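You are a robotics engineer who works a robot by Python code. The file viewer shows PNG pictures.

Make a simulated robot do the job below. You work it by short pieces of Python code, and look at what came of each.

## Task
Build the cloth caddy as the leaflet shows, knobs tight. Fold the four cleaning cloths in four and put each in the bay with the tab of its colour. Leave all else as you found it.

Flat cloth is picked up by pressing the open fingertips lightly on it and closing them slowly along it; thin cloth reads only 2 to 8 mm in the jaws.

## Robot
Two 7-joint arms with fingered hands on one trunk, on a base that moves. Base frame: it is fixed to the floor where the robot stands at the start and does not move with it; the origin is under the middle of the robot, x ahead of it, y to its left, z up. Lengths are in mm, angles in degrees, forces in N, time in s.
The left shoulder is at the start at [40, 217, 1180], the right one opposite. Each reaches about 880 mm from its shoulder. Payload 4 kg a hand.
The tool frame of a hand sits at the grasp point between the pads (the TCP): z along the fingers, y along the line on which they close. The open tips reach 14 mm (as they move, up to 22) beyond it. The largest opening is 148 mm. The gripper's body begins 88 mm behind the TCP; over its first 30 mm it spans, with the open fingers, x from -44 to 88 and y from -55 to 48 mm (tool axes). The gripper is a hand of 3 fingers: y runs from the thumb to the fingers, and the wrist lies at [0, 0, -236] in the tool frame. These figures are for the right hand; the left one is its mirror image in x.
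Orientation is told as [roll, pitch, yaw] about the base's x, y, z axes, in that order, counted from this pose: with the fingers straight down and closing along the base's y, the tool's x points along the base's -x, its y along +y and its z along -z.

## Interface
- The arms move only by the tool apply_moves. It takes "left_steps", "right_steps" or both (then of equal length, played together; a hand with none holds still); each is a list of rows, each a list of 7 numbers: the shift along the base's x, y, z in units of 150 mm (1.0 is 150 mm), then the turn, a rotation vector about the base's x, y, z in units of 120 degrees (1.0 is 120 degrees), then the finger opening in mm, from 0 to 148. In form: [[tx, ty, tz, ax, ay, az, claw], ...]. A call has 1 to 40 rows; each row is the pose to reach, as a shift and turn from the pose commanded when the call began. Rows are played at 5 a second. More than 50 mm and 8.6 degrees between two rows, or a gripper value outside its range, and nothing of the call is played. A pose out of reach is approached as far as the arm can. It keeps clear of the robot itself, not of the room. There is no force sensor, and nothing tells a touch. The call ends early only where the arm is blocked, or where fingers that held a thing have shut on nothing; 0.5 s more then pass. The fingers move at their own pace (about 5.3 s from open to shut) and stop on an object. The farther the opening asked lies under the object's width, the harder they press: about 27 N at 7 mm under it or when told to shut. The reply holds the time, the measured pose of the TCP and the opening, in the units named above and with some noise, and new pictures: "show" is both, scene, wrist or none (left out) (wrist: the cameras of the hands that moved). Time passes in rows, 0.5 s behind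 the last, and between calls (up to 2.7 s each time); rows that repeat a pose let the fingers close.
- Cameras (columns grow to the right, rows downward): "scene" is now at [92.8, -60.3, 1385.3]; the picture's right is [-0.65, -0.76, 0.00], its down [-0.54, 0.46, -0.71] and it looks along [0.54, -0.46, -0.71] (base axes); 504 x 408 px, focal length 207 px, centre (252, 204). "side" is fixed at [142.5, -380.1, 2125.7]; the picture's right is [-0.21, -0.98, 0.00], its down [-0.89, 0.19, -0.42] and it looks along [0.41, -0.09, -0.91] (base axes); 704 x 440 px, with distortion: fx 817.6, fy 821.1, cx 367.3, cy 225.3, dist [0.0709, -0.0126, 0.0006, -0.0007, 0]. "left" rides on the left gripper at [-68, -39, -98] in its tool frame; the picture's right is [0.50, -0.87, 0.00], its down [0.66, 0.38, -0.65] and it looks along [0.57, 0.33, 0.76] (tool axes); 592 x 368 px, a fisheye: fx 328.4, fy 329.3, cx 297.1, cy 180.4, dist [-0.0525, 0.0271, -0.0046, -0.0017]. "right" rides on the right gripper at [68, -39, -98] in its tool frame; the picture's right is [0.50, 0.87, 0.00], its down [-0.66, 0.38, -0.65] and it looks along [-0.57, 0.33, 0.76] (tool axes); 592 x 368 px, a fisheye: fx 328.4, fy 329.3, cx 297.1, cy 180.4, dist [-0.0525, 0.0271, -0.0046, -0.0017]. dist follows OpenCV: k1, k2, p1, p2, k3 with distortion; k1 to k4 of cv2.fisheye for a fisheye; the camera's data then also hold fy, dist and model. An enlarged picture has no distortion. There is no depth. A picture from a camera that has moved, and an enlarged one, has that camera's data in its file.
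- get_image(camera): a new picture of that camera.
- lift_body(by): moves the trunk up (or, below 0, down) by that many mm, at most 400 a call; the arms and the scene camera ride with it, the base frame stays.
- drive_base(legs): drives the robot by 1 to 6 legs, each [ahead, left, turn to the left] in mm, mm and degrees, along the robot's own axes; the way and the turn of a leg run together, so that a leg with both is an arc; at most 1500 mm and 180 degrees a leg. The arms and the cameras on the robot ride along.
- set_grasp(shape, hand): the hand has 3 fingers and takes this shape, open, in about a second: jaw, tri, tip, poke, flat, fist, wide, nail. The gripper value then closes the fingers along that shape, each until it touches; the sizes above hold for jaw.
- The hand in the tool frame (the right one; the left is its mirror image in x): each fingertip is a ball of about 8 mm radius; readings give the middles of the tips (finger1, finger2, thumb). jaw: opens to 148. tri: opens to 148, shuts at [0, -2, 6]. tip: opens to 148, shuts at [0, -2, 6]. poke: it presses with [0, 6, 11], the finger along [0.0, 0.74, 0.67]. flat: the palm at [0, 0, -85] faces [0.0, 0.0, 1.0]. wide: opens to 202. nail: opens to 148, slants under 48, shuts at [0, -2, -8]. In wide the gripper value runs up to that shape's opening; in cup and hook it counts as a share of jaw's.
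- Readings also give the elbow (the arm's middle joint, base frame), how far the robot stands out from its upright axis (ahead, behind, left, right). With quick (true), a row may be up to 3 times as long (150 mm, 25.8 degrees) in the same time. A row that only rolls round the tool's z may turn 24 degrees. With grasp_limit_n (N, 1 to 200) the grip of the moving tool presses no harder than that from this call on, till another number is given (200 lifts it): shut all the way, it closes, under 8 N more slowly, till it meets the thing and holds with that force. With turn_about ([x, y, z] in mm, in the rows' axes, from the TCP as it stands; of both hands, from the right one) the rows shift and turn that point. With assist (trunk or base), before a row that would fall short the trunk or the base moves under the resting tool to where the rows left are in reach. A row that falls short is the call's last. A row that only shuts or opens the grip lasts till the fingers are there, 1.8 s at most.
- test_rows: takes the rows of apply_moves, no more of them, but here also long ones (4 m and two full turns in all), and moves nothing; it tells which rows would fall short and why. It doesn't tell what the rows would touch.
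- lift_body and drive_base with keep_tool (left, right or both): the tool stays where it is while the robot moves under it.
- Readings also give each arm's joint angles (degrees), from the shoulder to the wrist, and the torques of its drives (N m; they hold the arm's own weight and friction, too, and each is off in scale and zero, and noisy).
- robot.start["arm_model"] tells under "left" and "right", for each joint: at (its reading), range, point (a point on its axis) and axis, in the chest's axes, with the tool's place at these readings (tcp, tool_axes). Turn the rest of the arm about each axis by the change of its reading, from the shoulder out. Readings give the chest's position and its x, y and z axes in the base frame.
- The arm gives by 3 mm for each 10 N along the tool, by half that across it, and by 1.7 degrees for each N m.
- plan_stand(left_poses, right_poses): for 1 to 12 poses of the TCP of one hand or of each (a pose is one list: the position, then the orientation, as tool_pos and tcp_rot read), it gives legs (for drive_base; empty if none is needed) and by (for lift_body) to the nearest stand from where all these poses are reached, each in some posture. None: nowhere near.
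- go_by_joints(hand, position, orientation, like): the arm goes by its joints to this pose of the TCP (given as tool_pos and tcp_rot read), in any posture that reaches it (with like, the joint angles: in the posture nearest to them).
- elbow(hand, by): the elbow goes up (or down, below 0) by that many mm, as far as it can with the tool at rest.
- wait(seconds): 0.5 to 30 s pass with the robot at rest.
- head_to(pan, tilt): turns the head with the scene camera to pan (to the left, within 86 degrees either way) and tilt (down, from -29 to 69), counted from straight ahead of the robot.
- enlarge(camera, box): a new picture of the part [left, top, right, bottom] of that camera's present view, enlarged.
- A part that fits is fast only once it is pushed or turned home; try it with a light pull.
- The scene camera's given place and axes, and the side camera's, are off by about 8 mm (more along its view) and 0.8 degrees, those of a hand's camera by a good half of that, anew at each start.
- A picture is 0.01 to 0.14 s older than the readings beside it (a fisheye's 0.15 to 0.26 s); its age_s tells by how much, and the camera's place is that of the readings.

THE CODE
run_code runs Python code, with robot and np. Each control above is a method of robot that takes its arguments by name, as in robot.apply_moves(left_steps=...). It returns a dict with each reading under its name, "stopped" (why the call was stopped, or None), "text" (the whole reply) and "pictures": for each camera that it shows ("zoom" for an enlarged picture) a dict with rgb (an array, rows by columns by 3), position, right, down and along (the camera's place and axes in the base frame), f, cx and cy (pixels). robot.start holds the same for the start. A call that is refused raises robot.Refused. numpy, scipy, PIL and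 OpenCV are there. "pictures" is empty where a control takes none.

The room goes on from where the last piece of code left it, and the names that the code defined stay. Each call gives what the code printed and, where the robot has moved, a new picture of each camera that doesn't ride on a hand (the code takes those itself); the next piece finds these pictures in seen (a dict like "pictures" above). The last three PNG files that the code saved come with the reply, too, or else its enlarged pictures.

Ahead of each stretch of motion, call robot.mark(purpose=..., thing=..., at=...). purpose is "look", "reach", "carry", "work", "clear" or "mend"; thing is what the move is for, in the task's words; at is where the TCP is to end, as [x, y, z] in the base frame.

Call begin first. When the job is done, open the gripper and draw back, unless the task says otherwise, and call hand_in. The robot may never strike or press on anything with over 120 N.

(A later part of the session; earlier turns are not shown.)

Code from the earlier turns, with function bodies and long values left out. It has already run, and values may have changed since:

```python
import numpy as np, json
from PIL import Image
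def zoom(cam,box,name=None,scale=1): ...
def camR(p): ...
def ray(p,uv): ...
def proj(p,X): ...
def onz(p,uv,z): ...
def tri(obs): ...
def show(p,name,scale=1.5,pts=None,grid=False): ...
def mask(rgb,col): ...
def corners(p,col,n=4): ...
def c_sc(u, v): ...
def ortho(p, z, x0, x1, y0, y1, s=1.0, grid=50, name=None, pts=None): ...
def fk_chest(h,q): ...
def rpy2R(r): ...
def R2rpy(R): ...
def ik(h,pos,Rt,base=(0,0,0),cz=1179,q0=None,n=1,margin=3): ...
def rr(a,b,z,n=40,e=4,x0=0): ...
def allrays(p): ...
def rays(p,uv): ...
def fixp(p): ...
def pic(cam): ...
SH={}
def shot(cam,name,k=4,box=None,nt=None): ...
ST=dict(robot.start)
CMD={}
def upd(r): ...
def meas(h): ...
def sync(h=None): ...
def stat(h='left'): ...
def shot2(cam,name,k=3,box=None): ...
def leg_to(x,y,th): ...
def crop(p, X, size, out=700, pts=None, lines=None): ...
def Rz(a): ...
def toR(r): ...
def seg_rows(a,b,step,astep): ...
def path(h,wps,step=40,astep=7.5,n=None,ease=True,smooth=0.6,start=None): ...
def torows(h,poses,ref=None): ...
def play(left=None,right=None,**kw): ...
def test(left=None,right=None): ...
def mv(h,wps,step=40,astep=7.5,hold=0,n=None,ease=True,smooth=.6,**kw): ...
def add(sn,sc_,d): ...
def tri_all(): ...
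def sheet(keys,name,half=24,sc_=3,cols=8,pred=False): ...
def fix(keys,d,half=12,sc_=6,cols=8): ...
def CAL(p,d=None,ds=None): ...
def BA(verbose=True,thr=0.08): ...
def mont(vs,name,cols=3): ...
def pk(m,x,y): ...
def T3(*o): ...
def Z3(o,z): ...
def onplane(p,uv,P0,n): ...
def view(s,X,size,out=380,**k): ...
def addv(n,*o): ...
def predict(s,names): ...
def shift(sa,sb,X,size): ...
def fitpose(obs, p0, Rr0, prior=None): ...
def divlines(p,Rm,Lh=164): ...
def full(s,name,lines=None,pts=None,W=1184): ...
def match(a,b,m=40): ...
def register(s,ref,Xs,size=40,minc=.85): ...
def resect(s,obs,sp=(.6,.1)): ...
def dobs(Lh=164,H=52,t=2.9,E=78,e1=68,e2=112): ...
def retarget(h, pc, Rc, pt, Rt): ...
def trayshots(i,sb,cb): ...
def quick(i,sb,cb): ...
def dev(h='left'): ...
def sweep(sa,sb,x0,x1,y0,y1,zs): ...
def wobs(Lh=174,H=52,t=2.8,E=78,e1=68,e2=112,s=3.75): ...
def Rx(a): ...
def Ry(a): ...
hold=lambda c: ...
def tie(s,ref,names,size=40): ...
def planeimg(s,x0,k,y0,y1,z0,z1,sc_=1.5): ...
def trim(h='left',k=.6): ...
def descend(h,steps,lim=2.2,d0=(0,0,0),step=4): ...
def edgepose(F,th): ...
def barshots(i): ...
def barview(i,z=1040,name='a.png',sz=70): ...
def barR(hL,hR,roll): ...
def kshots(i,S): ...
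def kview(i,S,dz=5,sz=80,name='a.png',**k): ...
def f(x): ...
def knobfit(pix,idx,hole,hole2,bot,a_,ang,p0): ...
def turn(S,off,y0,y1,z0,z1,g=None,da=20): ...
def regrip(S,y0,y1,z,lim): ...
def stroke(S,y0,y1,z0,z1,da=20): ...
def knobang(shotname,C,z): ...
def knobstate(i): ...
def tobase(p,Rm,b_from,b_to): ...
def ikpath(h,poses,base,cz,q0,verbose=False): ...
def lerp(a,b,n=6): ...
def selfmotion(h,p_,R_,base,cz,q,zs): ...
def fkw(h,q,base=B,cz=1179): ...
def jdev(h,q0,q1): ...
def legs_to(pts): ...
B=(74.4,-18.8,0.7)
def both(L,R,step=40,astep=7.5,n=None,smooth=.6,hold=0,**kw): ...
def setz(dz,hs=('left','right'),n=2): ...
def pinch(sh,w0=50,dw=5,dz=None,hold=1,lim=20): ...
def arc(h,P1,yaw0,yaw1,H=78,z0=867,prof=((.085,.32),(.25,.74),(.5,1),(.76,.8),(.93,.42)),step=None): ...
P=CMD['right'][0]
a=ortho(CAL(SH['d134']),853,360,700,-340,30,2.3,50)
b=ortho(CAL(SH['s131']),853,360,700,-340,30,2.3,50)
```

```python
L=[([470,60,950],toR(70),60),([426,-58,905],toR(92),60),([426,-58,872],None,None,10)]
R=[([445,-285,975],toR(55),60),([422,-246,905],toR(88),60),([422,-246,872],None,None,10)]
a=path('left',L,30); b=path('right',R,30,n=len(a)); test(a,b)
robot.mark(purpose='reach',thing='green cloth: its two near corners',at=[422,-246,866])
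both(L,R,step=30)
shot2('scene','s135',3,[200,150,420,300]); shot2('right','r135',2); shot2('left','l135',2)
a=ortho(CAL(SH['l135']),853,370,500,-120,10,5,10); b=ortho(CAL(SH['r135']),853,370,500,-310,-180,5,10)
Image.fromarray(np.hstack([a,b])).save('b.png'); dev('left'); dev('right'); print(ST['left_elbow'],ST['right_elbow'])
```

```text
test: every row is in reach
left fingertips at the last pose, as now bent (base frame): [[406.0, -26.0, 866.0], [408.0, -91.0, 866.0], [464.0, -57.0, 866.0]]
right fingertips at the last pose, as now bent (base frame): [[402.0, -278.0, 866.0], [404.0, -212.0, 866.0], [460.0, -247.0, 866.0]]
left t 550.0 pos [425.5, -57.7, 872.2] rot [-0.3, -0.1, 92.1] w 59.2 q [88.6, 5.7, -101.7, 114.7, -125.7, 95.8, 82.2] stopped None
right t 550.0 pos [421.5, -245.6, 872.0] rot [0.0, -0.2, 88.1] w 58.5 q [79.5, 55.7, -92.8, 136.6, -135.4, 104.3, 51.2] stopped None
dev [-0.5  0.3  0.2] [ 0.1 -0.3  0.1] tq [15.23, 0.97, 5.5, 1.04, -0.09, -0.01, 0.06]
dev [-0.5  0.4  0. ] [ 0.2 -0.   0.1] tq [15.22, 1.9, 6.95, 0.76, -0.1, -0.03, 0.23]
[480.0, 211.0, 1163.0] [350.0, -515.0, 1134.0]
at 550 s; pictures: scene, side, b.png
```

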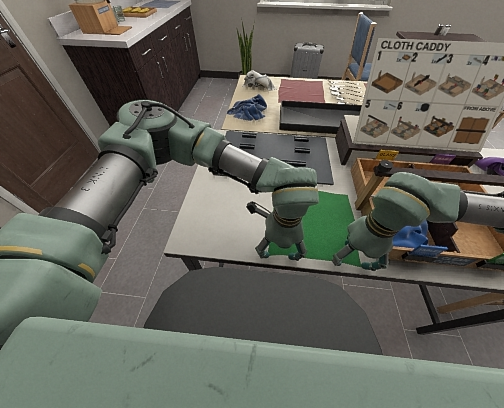

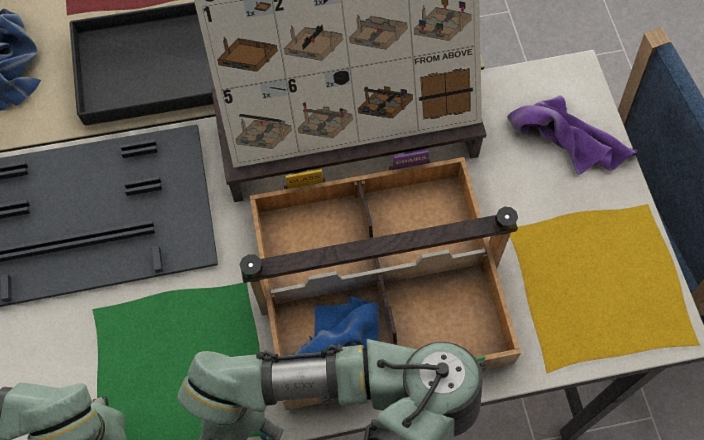

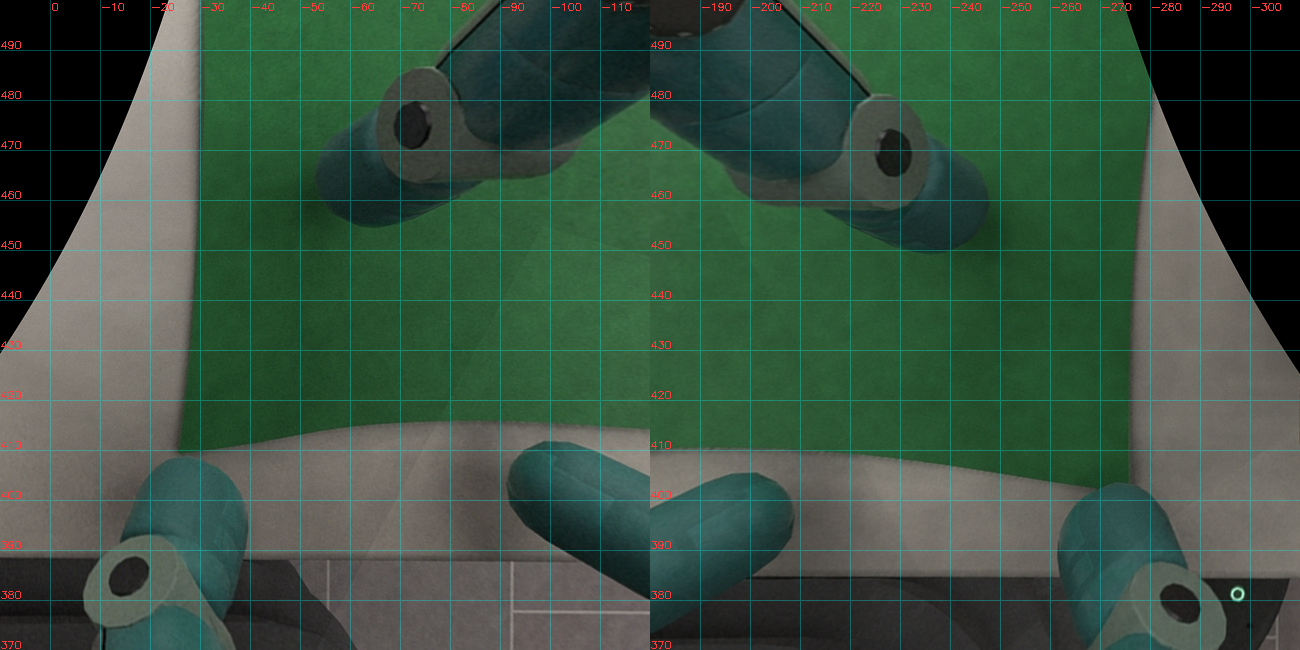

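```python
both([([427,-58,864.6],None,None)],[([420.5,-246,864.6],None,None)],step=4)
d=[dev('left')[2],dev('right')[2]]
if min(d)<0.9 or max(d)>2.6:
    setz({'left':float(np.clip(d[0]-1.6,-1.5,1.5)),'right':float(np.clip(d[1]-1.6,-1.5,1.5))})
robot.mark(purpose='work',thing='green cloth: pinch its two near corners',at=[441,-246,865])
pinch({'left':(20,0.7),'right':(20,-0.7)},w0=60,dw=3.4)
shot2('scene','s136',3,[200,150,420,300]); shot2('right','r136',2); shot2('left','l136',2)
mont([view('l136',CMD['left'][0],110,560),view('r136',CMD['right'][0],110,560),view('s136',[450,-150,860],330,560)],'a.png',3)
```

```text
left t 551.4 pos [426.4, -57.8, 865.8] rot [-0.3, 0.0, 92.1] w 59.5 q [87.9, 5.7, -102.3, 114.2, -126.3, 95.3, 82.2] stopped None
right t 551.4 pos [420.4, -245.9, 865.0] rot [-0.1, -0.2, 88.1] w 58.5 q [78.5, 55.7, -93.3, 136.5, -136.6, 103.6, 51.6] stopped None
dev [-0.6  0.2  1.2] [ 0.  -0.3  0.1] tq [14.05, 0.42, 5.15, 0.47, 0.02, 0.02, -0.02]
dev [-0.1  0.1  0.4] [ 0.2 -0.1  0.1] tq [13.9, 1.39, 6.34, 1.38, -0.19, -0.07, 0.19]
dev [-0.6  0.3  1.4] [ 0.1 -0.3  0.2] tq [14.86, 0.25, 5.09, 0.19, -0.07, -0.04, 0.01]
dev [-0.2  0.2  1.4] [ 0.2 -0.1  0.1] tq [13.85, 1.95, 5.67, 0.49, -0.12, 0.02, 0.33]
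left t 557.4 pos [446.4, -57.0, 864.7] rot [-0.3, -0.1, 92.1] w 15.2 q [88.2, 6.2, -102.5, 110.6, -125.1, 94.5, 78.3] stopped None
dev [-0.6  0.3  0.5] [ 0.1 -0.3  0.1] tq [15.99, 0.28, 5.87, 0.8, -0.15, 0.12, 0.0]
[[-6.6, 6.0, 2.2], [7.2, 2.5, 2.3], [-0.3, -10.1, 3.4]]
right t 557.4 pos [441.9, -245.7, 867.8] rot [-0.4, -0.3, 88.1] w 0.0 q [79.3, 54.8, -92.7, 132.4, -135.1, 103.2, 48.6] stopped None
dev [1.4 1.  4.4] [ 0.3 -0.4  0.1] tq [11.93, 0.82, 4.27, 1.04, 0.36, 0.32, 0.26]
[[5.3, 2.8, 8.4], [-6.1, 2.7, 9.1], [-0.9, -7.9, 8.7]]
at 563 s; pictures: scene, side, a.png
```

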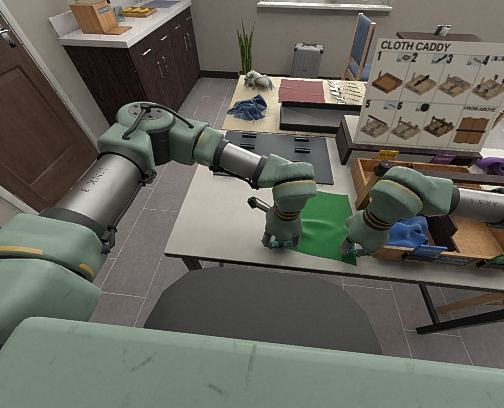

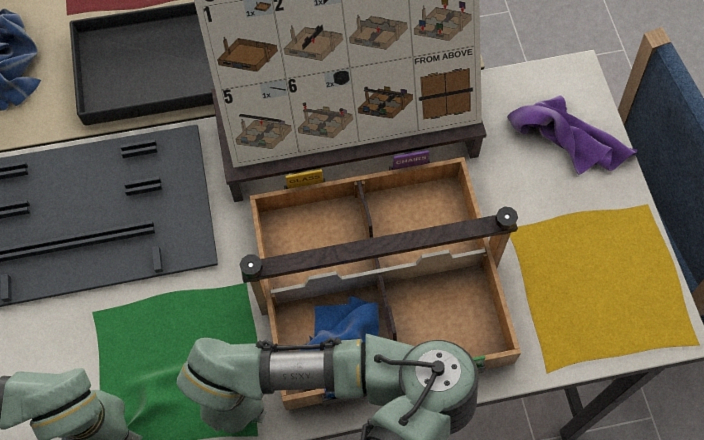

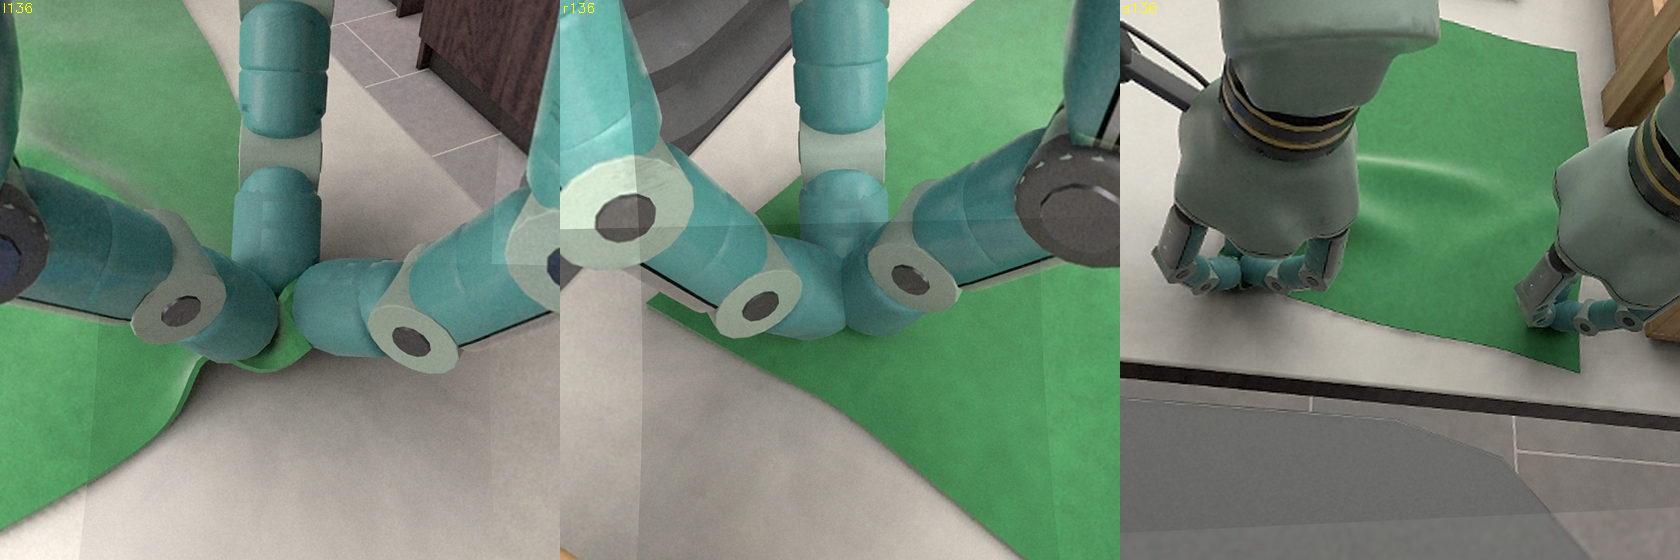

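```python
full('l136','c.png',W=1184)
mont([view('s136',[440,-58,860],150,800),view('s136',[500,-150,860],330,800)],'a.png',2)
print(ST['how far'] if 'how far' in ST else [ (k,ST[k]) for k in ST if 'left' not in k and 'right' not in k and k not in('text','pictures','arm_model')])
```

```text
[('stopped', None), ('clock', 557.4), ('robot x, y, heading', [74.5, -18.9, 0.7]), ('stands out', [470.0, 280.0, 290.0, 560.0]), ('chest position', [81.6, -18.4, 1176.7]), ('chest axes', [[0.9999, 0.0123, -0.0038], [-0.0123, 0.9999, 0.0011], [0.0038, -0.001, 1.0]]), ('head pan, tilt', [4.9, 52.0]), ('stopped in leg 1', 'the robot was blocked; the commanded pose is now the measured one')]
at 563 s; pictures: c.png, a.png
```

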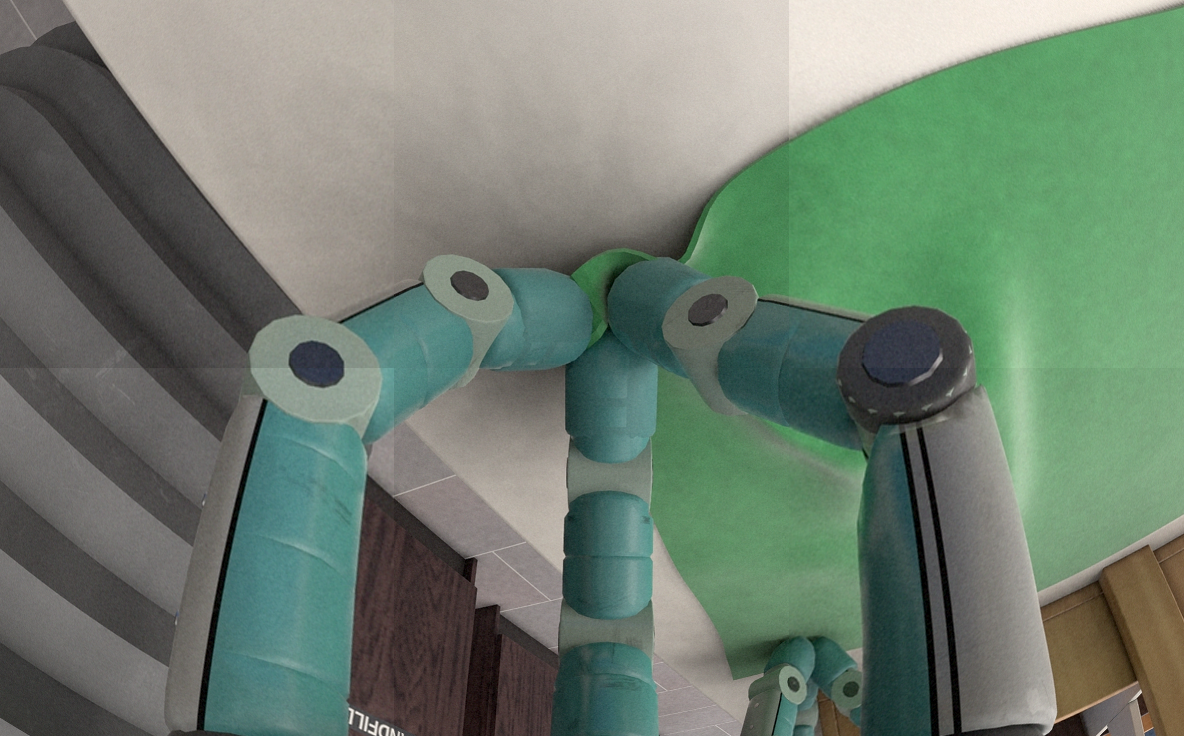

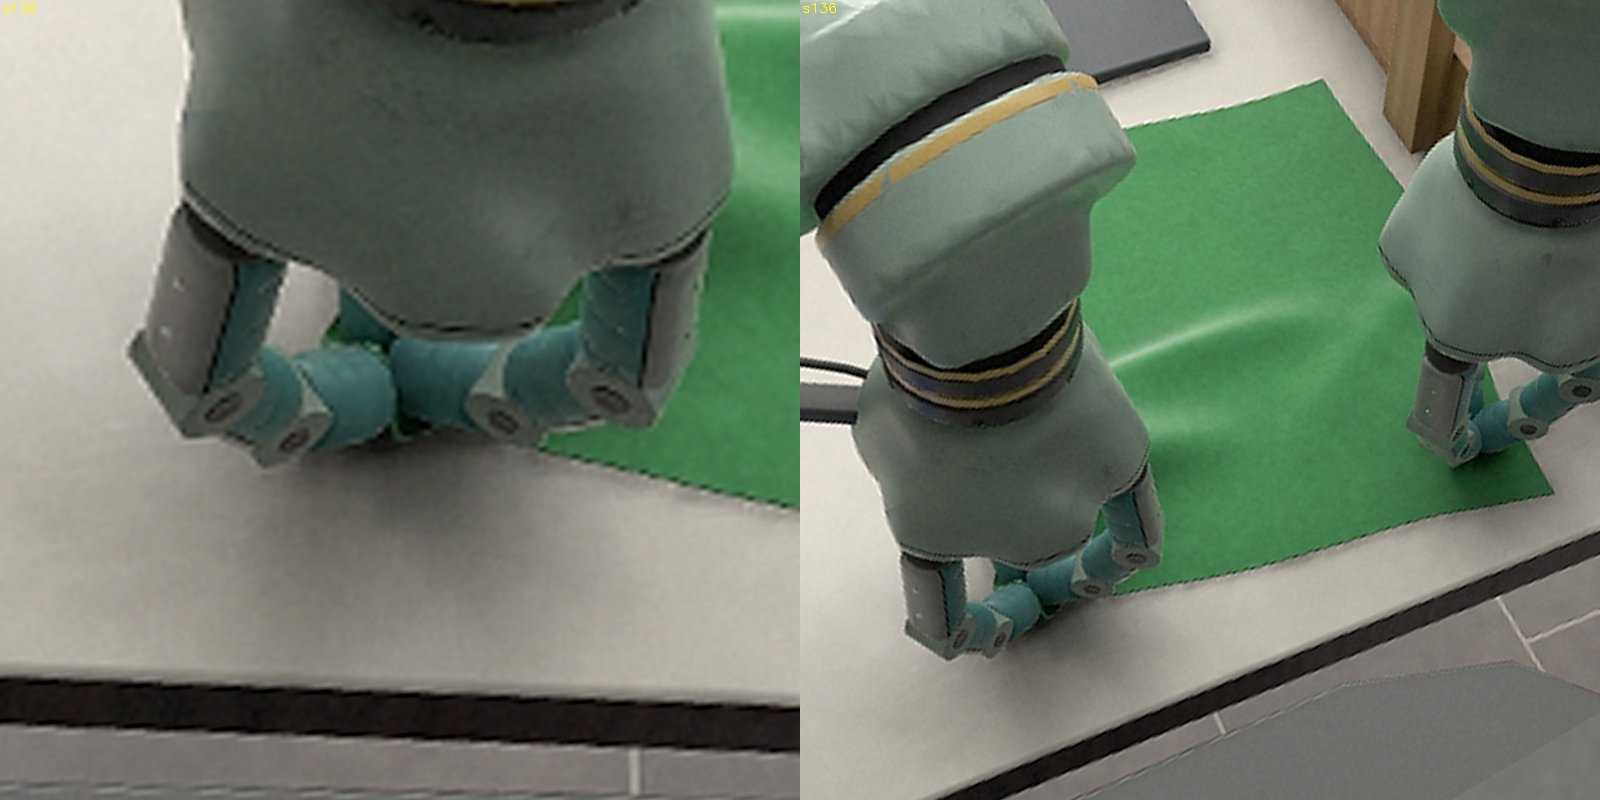

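```python
PL=CMD['left'][0].copy(); PR=CMD['right'][0].copy(); print(PL,PR)
test(path('left',[([378,272,872],None,None)]),path('right',[([399,64,868],None,None)]))
robot.mark(purpose='mend',thing='green cloth: slide it clear of the post, near edge over the table edge',at=[399,64,868])
play(left=[[PL+[-5,4,3],toR(92),0.],[PL+[-12,9,6],toR(92),0.]],right=[[PR+[0,0,2.2],toR(88),0.],[PR+[0,0,4.2],toR(88),0.]]); d=dev('right')
z=CMD['right'][0][2]+np.clip(d[2]-1.1,-2,2)
both([([410,110,872],None,None)],[([421,-96,z],None,None)],step=15); dev('right')
shot2('scene','s137',3,[150,150,400,300]); shot2('right','r137',2)
a=ortho(CAL(SH['s137']),853,340,700,-250,290,2.3,50,'b.png'); full('r137','c.png',W=900)
```

```text
[447.  -57.3 864.2] [ 440.5 -246.7  863.4]
test ERR give rows for one hand, or as many for the one as for the other
dev [-0.2  0.2  0.2] [ 0.2 -0.   0.1] tq [15.03, 1.75, 6.53, 0.5, -0.1, 0.22, 0.27]
left t 568.7 pos [409.6, 110.5, 871.8] rot [-0.3, 0.0, 92.1] w 14.8 q [90.9, 33.4, -107.0, 135.4, -129.9, 93.3, 76.7] stopped None
right t 568.7 pos [420.8, -94.3, 867.8] rot [0.0, -0.2, 88.1] w 0.0 q [77.5, 27.8, -91.2, 130.2, -139.8, 111.9, 68.5] stopped None
dev [-0.2  1.7  1.1] [ 0.2 -0.   0.1] tq [16.62, 0.1, 6.47, 0.68, -0.23, 0.24, 0.24]
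at 572 s; pictures: scene, side, b.png, c.png
```

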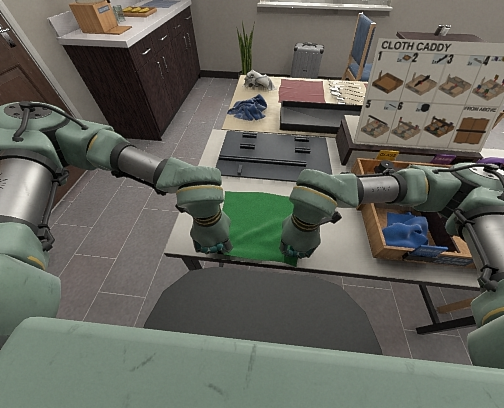

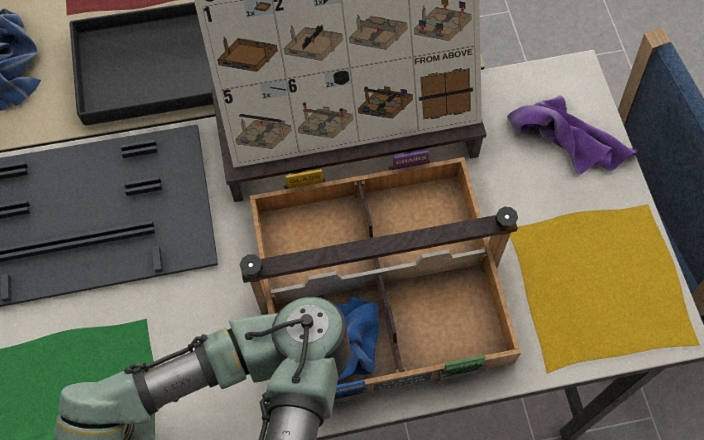

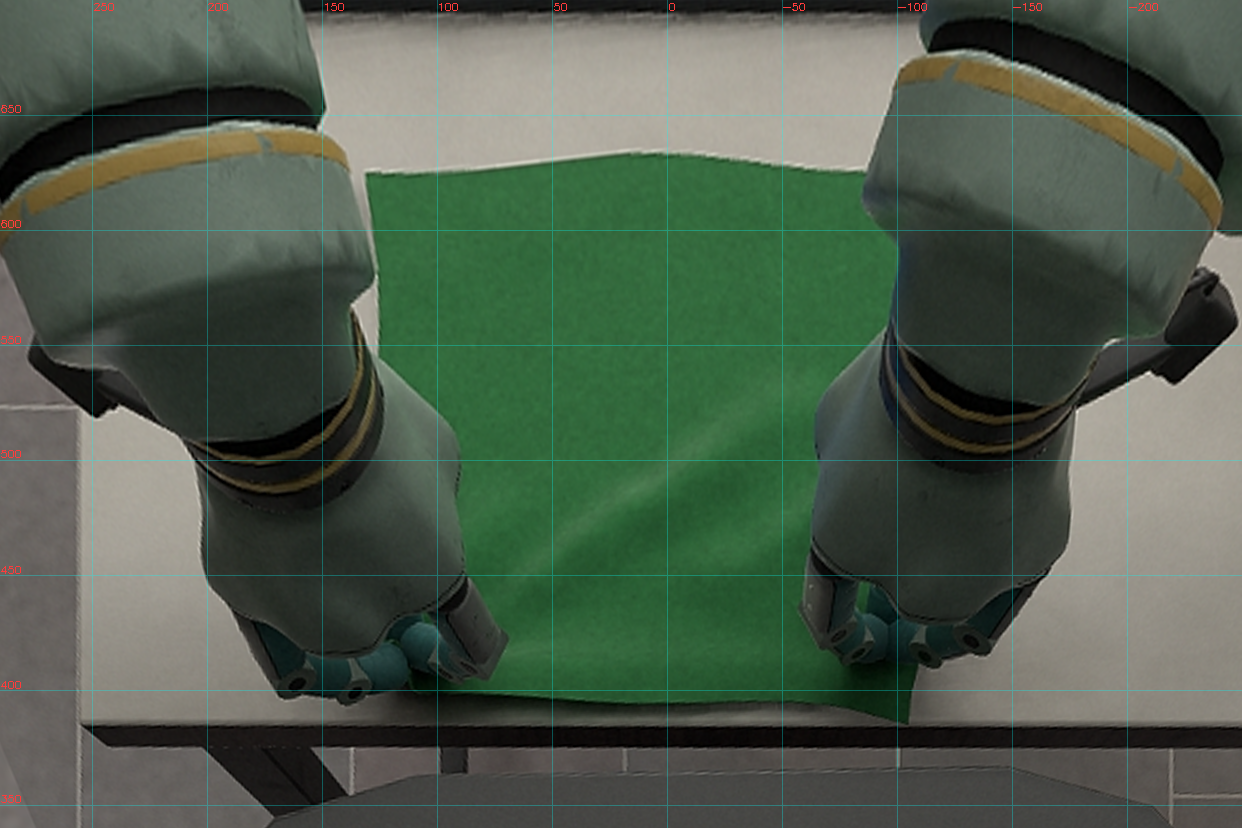

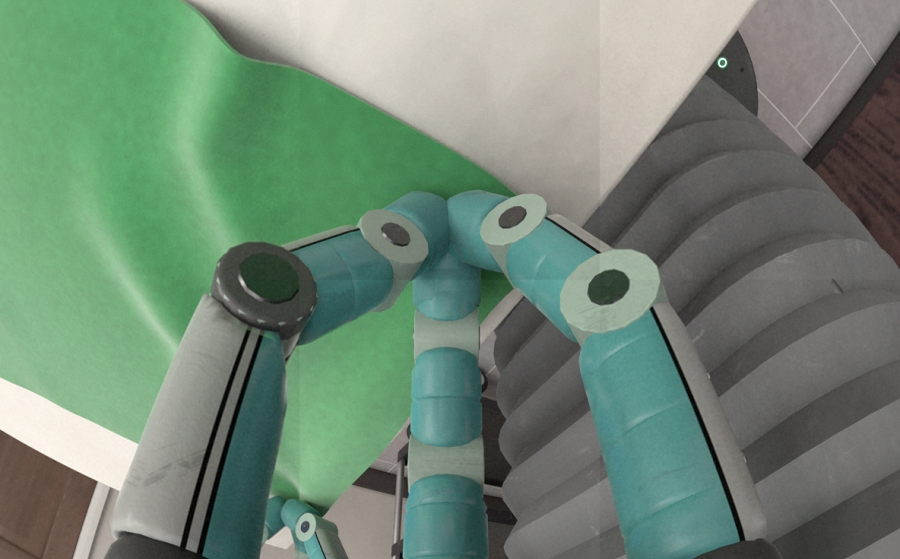

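```python
z=CMD['right'][0][2]
a=path('left',[([395,254,872],None,None)],15); b=path('right',[([397,58,z],None,None)],15,n=len(a)); test(a,b)
both([([395,254,872],None,None)],[([397,58,z],None,None)],step=15); dev('right'); dev('left')
shot2('scene','s138',3,[110,150,360,300]); shot2('right','r138',2); shot2('left','l138',2)
a=ortho(CAL(SH['s138']),853,330,680,-60,400,2.5,50,'b.png'); full('l138','c.png',W=900)
ortho(CAL(SH['r138']),853,330,480,0,150,5,10,'a.png');
```

```text
test: every row is in reach
left fingertips at the last pose, as now bent (base frame): [[389.0, 259.0, 870.0], [396.0, 246.0, 871.0], [405.0, 255.0, 869.0]]
right fingertips at the last pose, as now bent (base frame): [[394.0, 54.0, 859.0], [394.0, 64.0, 859.0], [403.0, 58.0, 860.0]]
left t 578.1 pos [394.4, 254.2, 871.9] rot [-0.4, 0.0, 92.1] w 14.8 q [96.5, 61.1, -115.3, 140.2, -130.3, 89.6, 55.2] stopped None
right t 578.1 pos [396.4, 60.1, 867.8] rot [0.0, -0.1, 88.1] w 0.0 q [76.7, 1.5, -91.3, 114.5, -141.3, 115.1, 77.0] stopped None
dev [-0.6  2.1  1.1] [ 0.1 -0.   0.1] tq [16.99, -2.26, 6.95, 0.83, -0.31, -0.14, 0.19]
dev [-0.6  0.2 -0.1] [ 0.  -0.4  0.1] tq [9.65, -1.02, 4.57, 1.07, -0.17, -0.05, -0.02]
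at 583 s; pictures: scene, side, b.png, c.png, a.png
```

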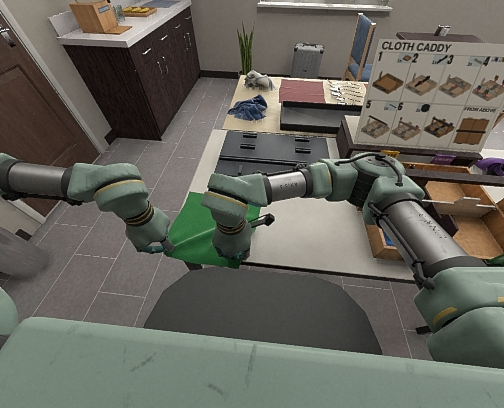

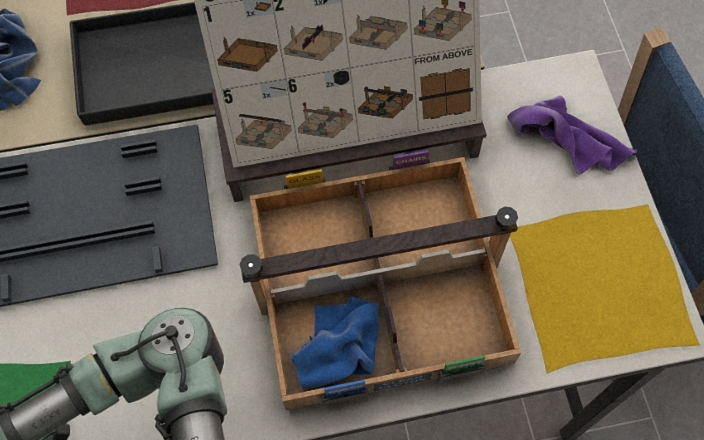

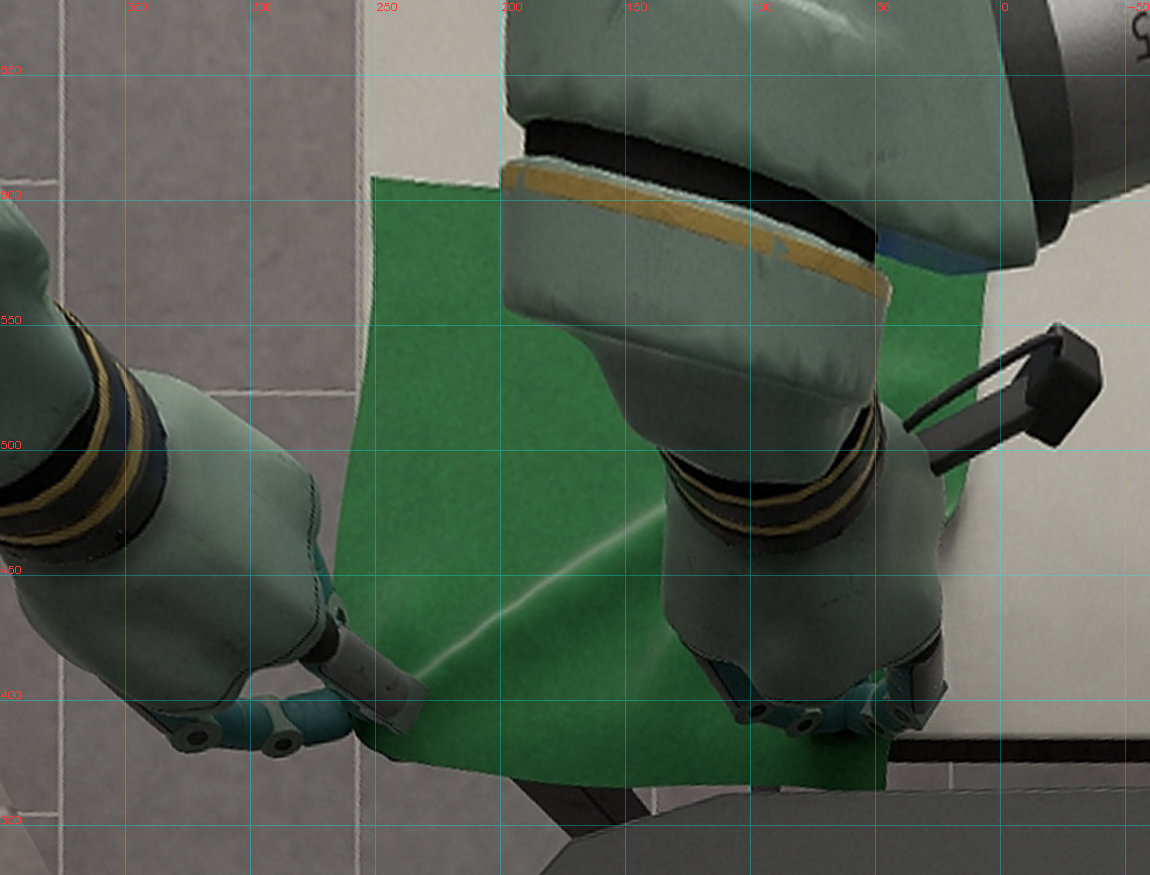

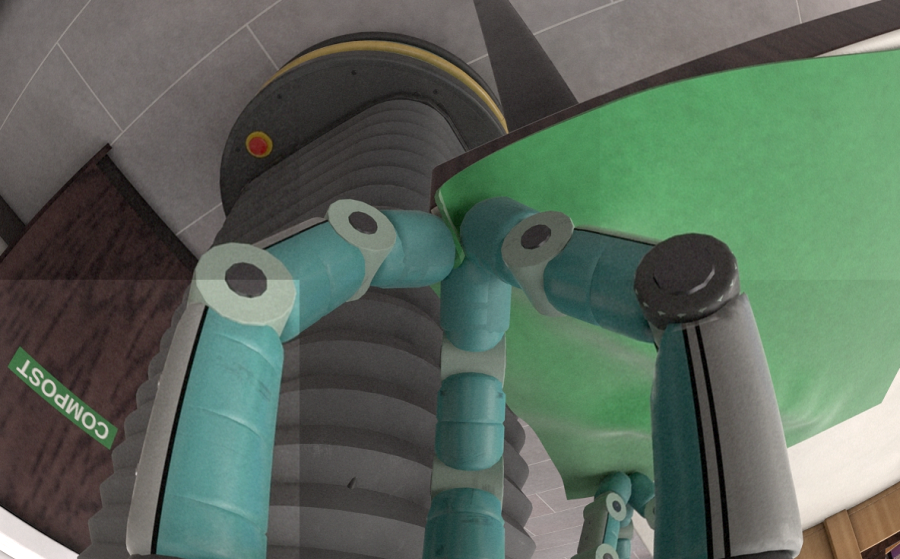

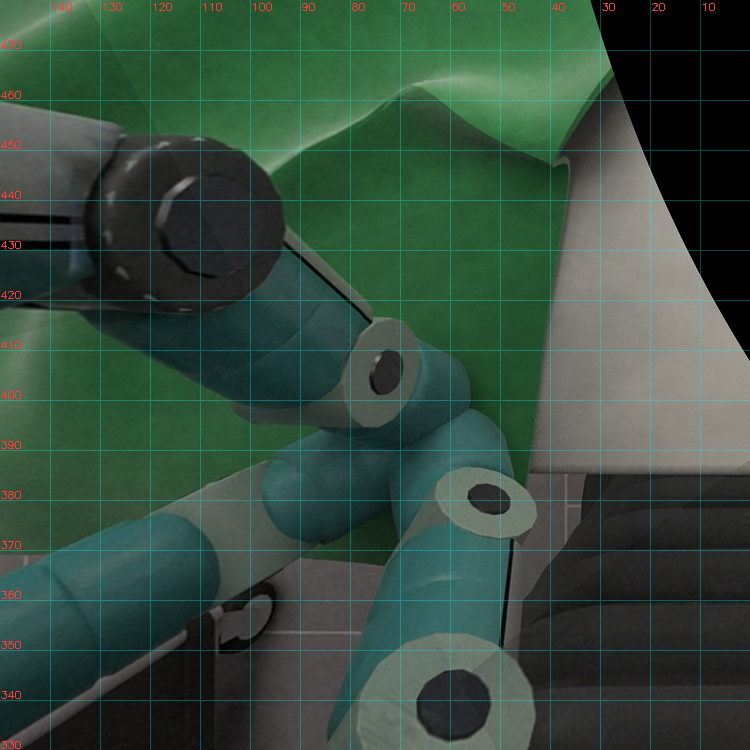

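```python
def tips(P,Rr,w,h='right'):
    r=8+w/2; return np.array([P+Rr@np.array(t) for t in [(r*.866,r/2,6),(-r*.866,r/2,6),(0,-r,6)]])
Rs=Ry(-22)@toR(88)
print(tips(np.array([371,75,851.5]),Rs,70).round(1), tips(np.array([381,75,865]),Rs,4).round(1))
ps=path('right',[([392,62,880],None,10),([371,75,882],Rs,70),([371,75,851],None,70),([381,75,865],None,0)],10); test(None,ps)
print(ik('right',[371,75,851.5],Rs,B,1179,ST['right_joint angles']))
```

```text
[[352.1  38.5 837.4]
 [354.5 113.  838.4]
 [413.1  73.5 862. ]] [[378.3  66.5 857.5]
 [378.9  83.8 857.7]
 [392.5  74.7 863.2]]
test: every row is in reach
right fingertips at the last pose, as now bent (base frame): [[381.0, 71.0, 857.0], [381.0, 81.0, 857.0], [389.0, 75.0, 861.0]]
(np.float64(0.0018654342130401908), array([  83.05,  -11.64, -108.58,  122.87, -159.55,  117.84,  100.67]), array([ 464.16, -129.08, 1129.33]))
at 585 s; pictures: scene, side
```

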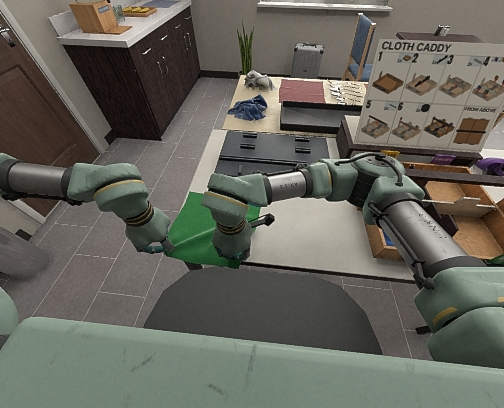

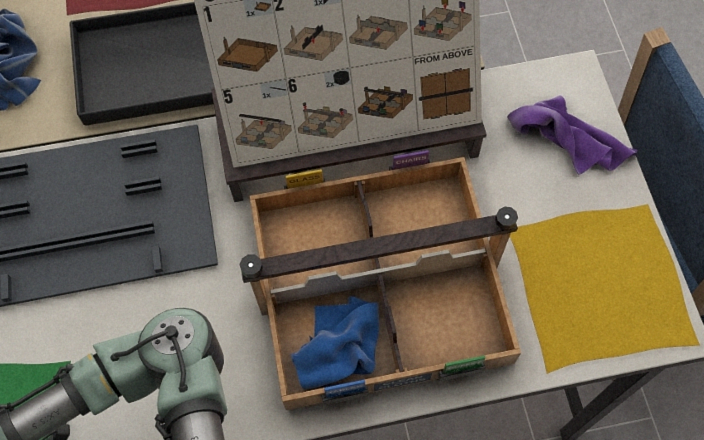

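```python
p=CAL(SH['s138'])
def ray(p,u,v):
    d=np.array(p['along'])+np.array(p['right'])*(u-p['cx'])/p['f']+np.array(p['down'])*(v-p['cy'])/p.get('fy',p['f']); return d/np.linalg.norm(d)
k=p['rgb'].shape[1]/504; print(k,p['position'])
edge=[(145,324),(158,293),(188,270),(215,266),(270,268),(325,276),(355,293),(372,322),(380,352)]
lines=[]
for z in (860,900,940,980,1020):
    X=np.array([p['position']+ray(p,(u+.5)*k-.5,(v+.5)*k-.5)*(z-p['position'][2])/ray(p,(u+.5)*k-.5,(v+.5)*k-.5)[2] for u,v in edge]); lines.append(X); print(z,X[:,:2].round().tolist())
def dens(X): return np.vstack([np.linspace(X[i],X[i+1],8) for i in range(len(X)-1)])
full('l138','a.png',lines=[dens(X) for X in lines],W=1184); full('r138','c.png',lines=[dens(X) for X in lines],W=1184)
```

```text
3.0 [ 172.68   -3.65 1382.7 ]
860 [[216.0, 231.0], [281.0, 227.0], [343.0, 173.0], [361.0, 107.0], [372.0, -35.0], [366.0, -174.0], [333.0, -242.0], [275.0, -268.0], [220.0, -271.0]]
900 [[212.0, 213.0], [273.0, 210.0], [330.0, 159.0], [346.0, 98.0], [356.0, -33.0], [352.0, -161.0], [321.0, -224.0], [267.0, -247.0], [217.0, -250.0]]
940 [[209.0, 195.0], [264.0, 192.0], [317.0, 146.0], [332.0, 90.0], [341.0, -30.0], [337.0, -148.0], [309.0, -205.0], [259.0, -227.0], [213.0, -230.0]]
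980 [[206.0, 177.0], [256.0, 174.0], [304.0, 132.0], [318.0, 81.0], [326.0, -28.0], [322.0, -135.0], [296.0, -187.0], [251.0, -207.0], [209.0, -209.0]]
1020 [[203.0, 159.0], [248.0, 157.0], [291.0, 119.0], [303.0, 73.0], [311.0, -26.0], [307.0, -122.0], [284.0, -169.0], [243.0, -187.0], [206.0, -189.0]]
at 585 s; pictures: a.png, c.png
```

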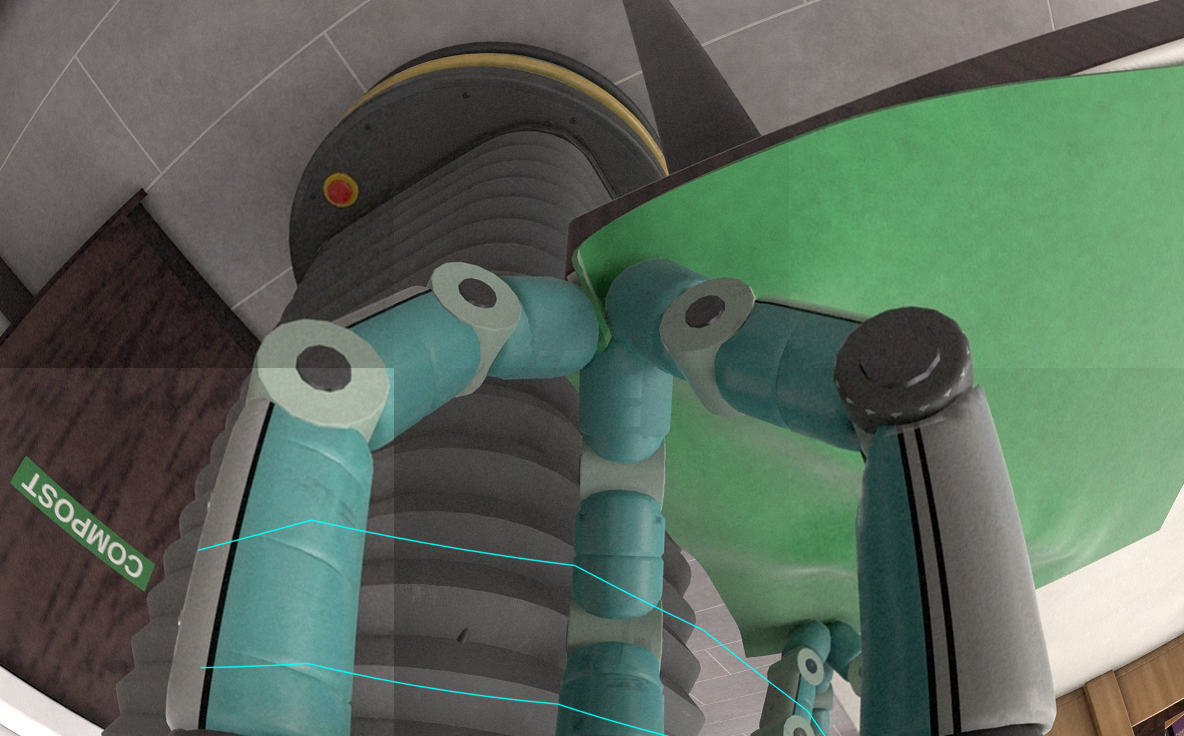

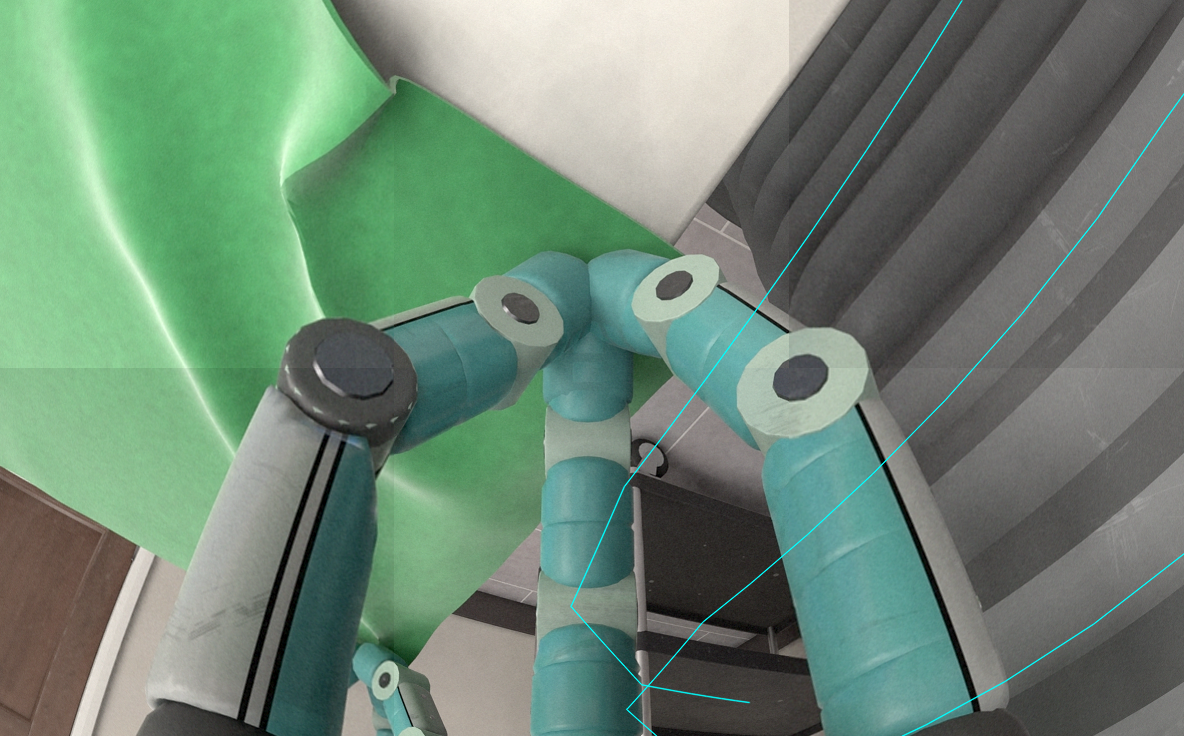

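```python
def outline(z): return np.array([p['position']+ray(p,(u+.5)*k-.5,(v+.5)*k-.5)*(z-p['position'][2])/ray(p,(u+.5)*k-.5,(v+.5)*k-.5)[2] for u,v in edge])
for z,nm in ((1060,'a.png'),(1120,'b.png')):
    O=dens(outline(z)); print(z,outline(z)[:,:2].round().tolist())
    ims=[]
    for s in ('l138','r138'):
        full(s,nm,lines=[np.c_[O[:,:2],np.full(len(O),zz)] for zz in (600,700,760,820,880)],W=860); ims.append(np.array(Image.open(nm)))
    Image.fromarray(np.hstack(ims)).save(nm)
```

```text
1060 [[199.0, 141.0], [239.0, 139.0], [278.0, 105.0], [289.0, 64.0], [295.0, -23.0], [292.0, -109.0], [272.0, -151.0], [236.0, -167.0], [202.0, -169.0]]
1120 [[194.0, 114.0], [227.0, 112.0], [258.0, 85.0], [267.0, 52.0], [273.0, -20.0], [270.0, -89.0], [253.0, -123.0], [224.0, -136.0], [197.0, -138.0]]
at 585 s; pictures: a.png, b.png
```

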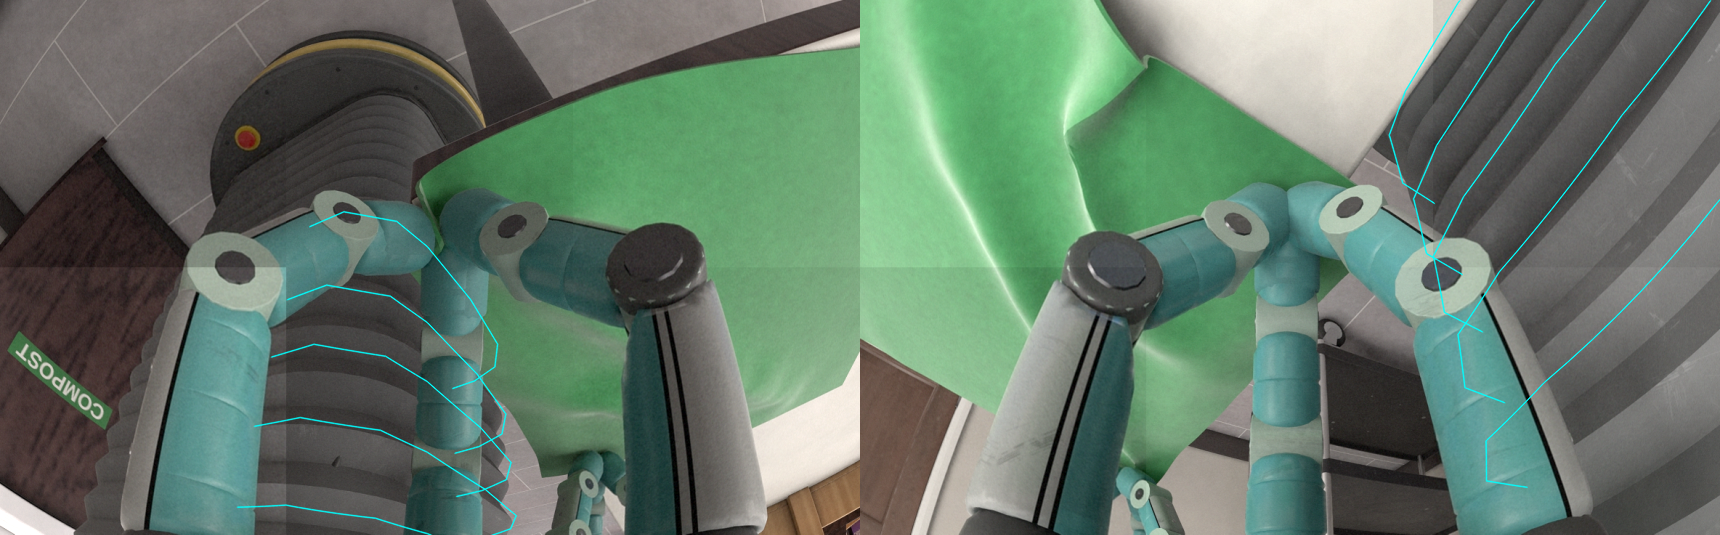

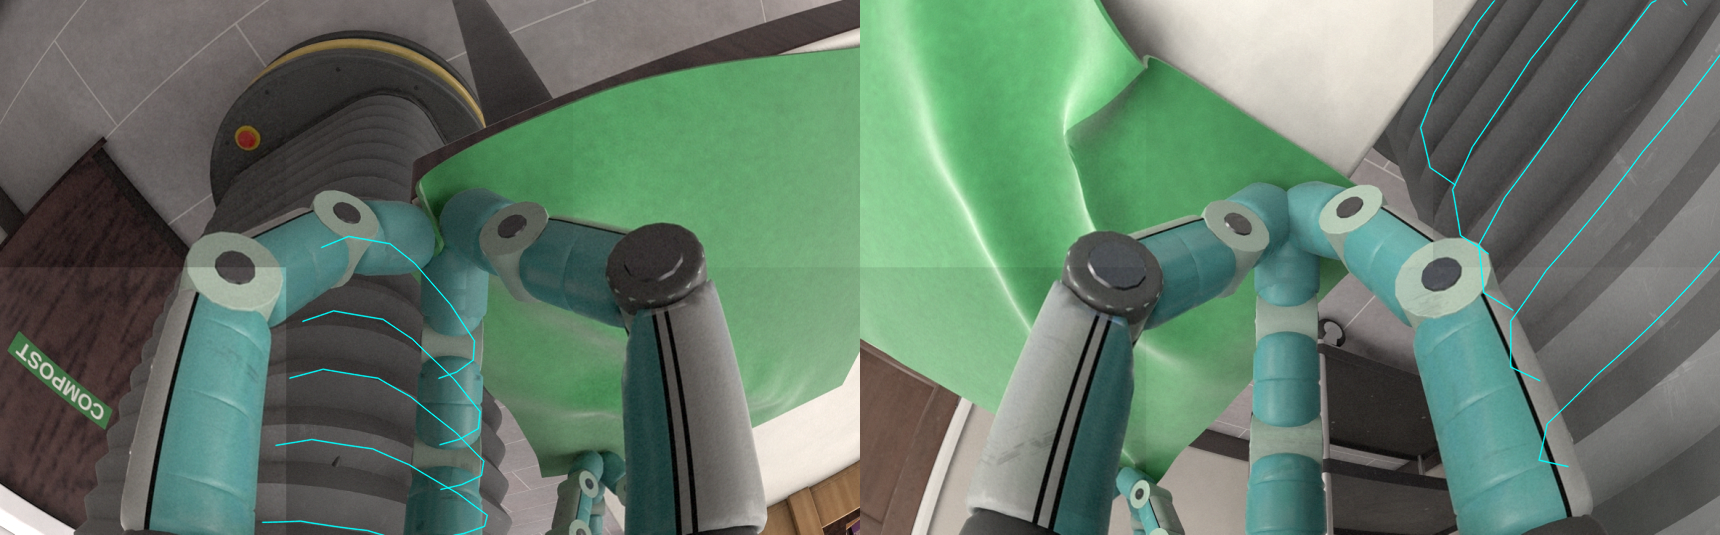

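```python
robot.mark(purpose='mend',thing='green cloth: grip its near right corner anew, at the table edge',at=[371,75,852])
mv('right',[([394,61,880],None,12)],step=8)
legs=legs_to([(-15,40,0.7)]); keep={h:list(CMD[h]) for h in CMD}
r=upd(robot.drive_base(legs=legs,keep_tool='both')); print(r['stopped'],ST['robot x, y, heading'],ST['chest position']); sync(); print(CMD); stat('left'); stat('right')
B=Bn=tuple(ST['robot x, y, heading'])
```

```text
right t 587.6 pos [394.0, 61.8, 879.9] rot [-0.1, -0.1, 88.1] w 11.0 q [77.9, 1.1, -90.2, 115.2, -140.3, 116.2, 77.5] stopped None
[[74.0, -19.0], [57.0, -7.0], [39.0, 5.0], [21.0, 16.0], [3.0, 28.0], [-15.0, 40.0]]
None [-14.9, 42.5, 1.0] [-9.3, 43.3, 1175.9]
{'left': [array([392. , 255.1, 872. ]), array([[ 0.04, -1.  ,  0.  ],
       [-1.  , -0.04,  0.  ],
       [ 0.  , -0.  , -1.  ]]), 0.0], 'right': [array([391.5,  62.3, 880.1]), array([[-0.03, -1.  ,  0.  ],
       [-1.  ,  0.03,  0.  ],
       [-0.  ,  0.  , -1.  ]]), 12.0]}
left t 590.5 pos [392.0, 255.1, 872.0] rot [-0.1, 0.0, 92.2] w 14.8 q [95.3, 45.7, -110.8, 122.5, -122.1, 87.6, 52.9] stopped None
right t 590.5 pos [391.5, 62.3, 880.1] rot [0.0, -0.1, 88.2] w 11.0 q [80.8, 12.5, -90.0, 108.1, -135.3, 110.6, 62.2] stopped None
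at 591 s; pictures: scene, side
```

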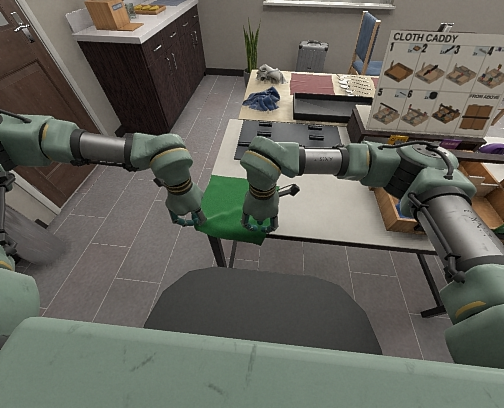

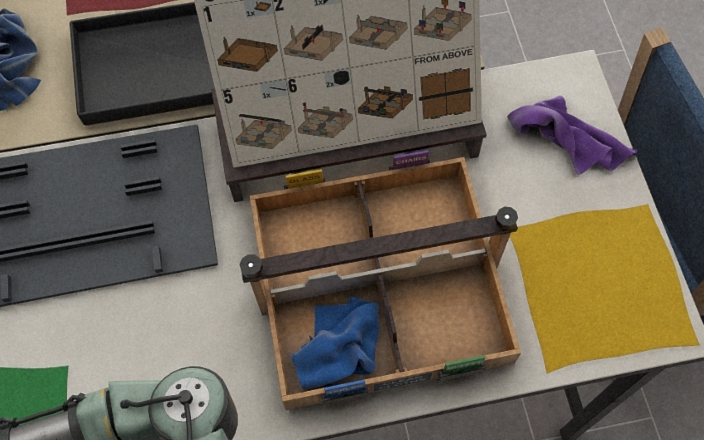

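```python
mv('right',[([371,75,882],Rs,70)],step=8,astep=2.4,hold=1)
shot2('scene','s139',3,[130,140,360,280]); shot2('right','r139',2)
T=tips(np.array([371,75,851.5]),Rs,70)
a=ortho(CAL(SH['s139']),853,320,660,-30,330,2.4,50,pts=T); b=ortho(CAL(SH['r139']),853,320,490,-10,160,4.8,10,pts=T)
Image.fromarray(np.hstack([a,b])).save('b.png'); full('r139','c.png',W=1000); print(ST['right_fingertips'])
```

```text
right t 593.7 pos [370.8, 75.2, 881.9] rot [-21.9, -0.8, 88.4] w 69.8 q [89.4, 5.1, -105.3, 124.9, -153.3, 109.1, 90.4] stopped None
[[36.9, 21.0, 6.3], [-37.0, 21.0, 5.3], [-0.3, -42.3, 6.0]]
at 594 s; pictures: scene, side, b.png, c.png
```

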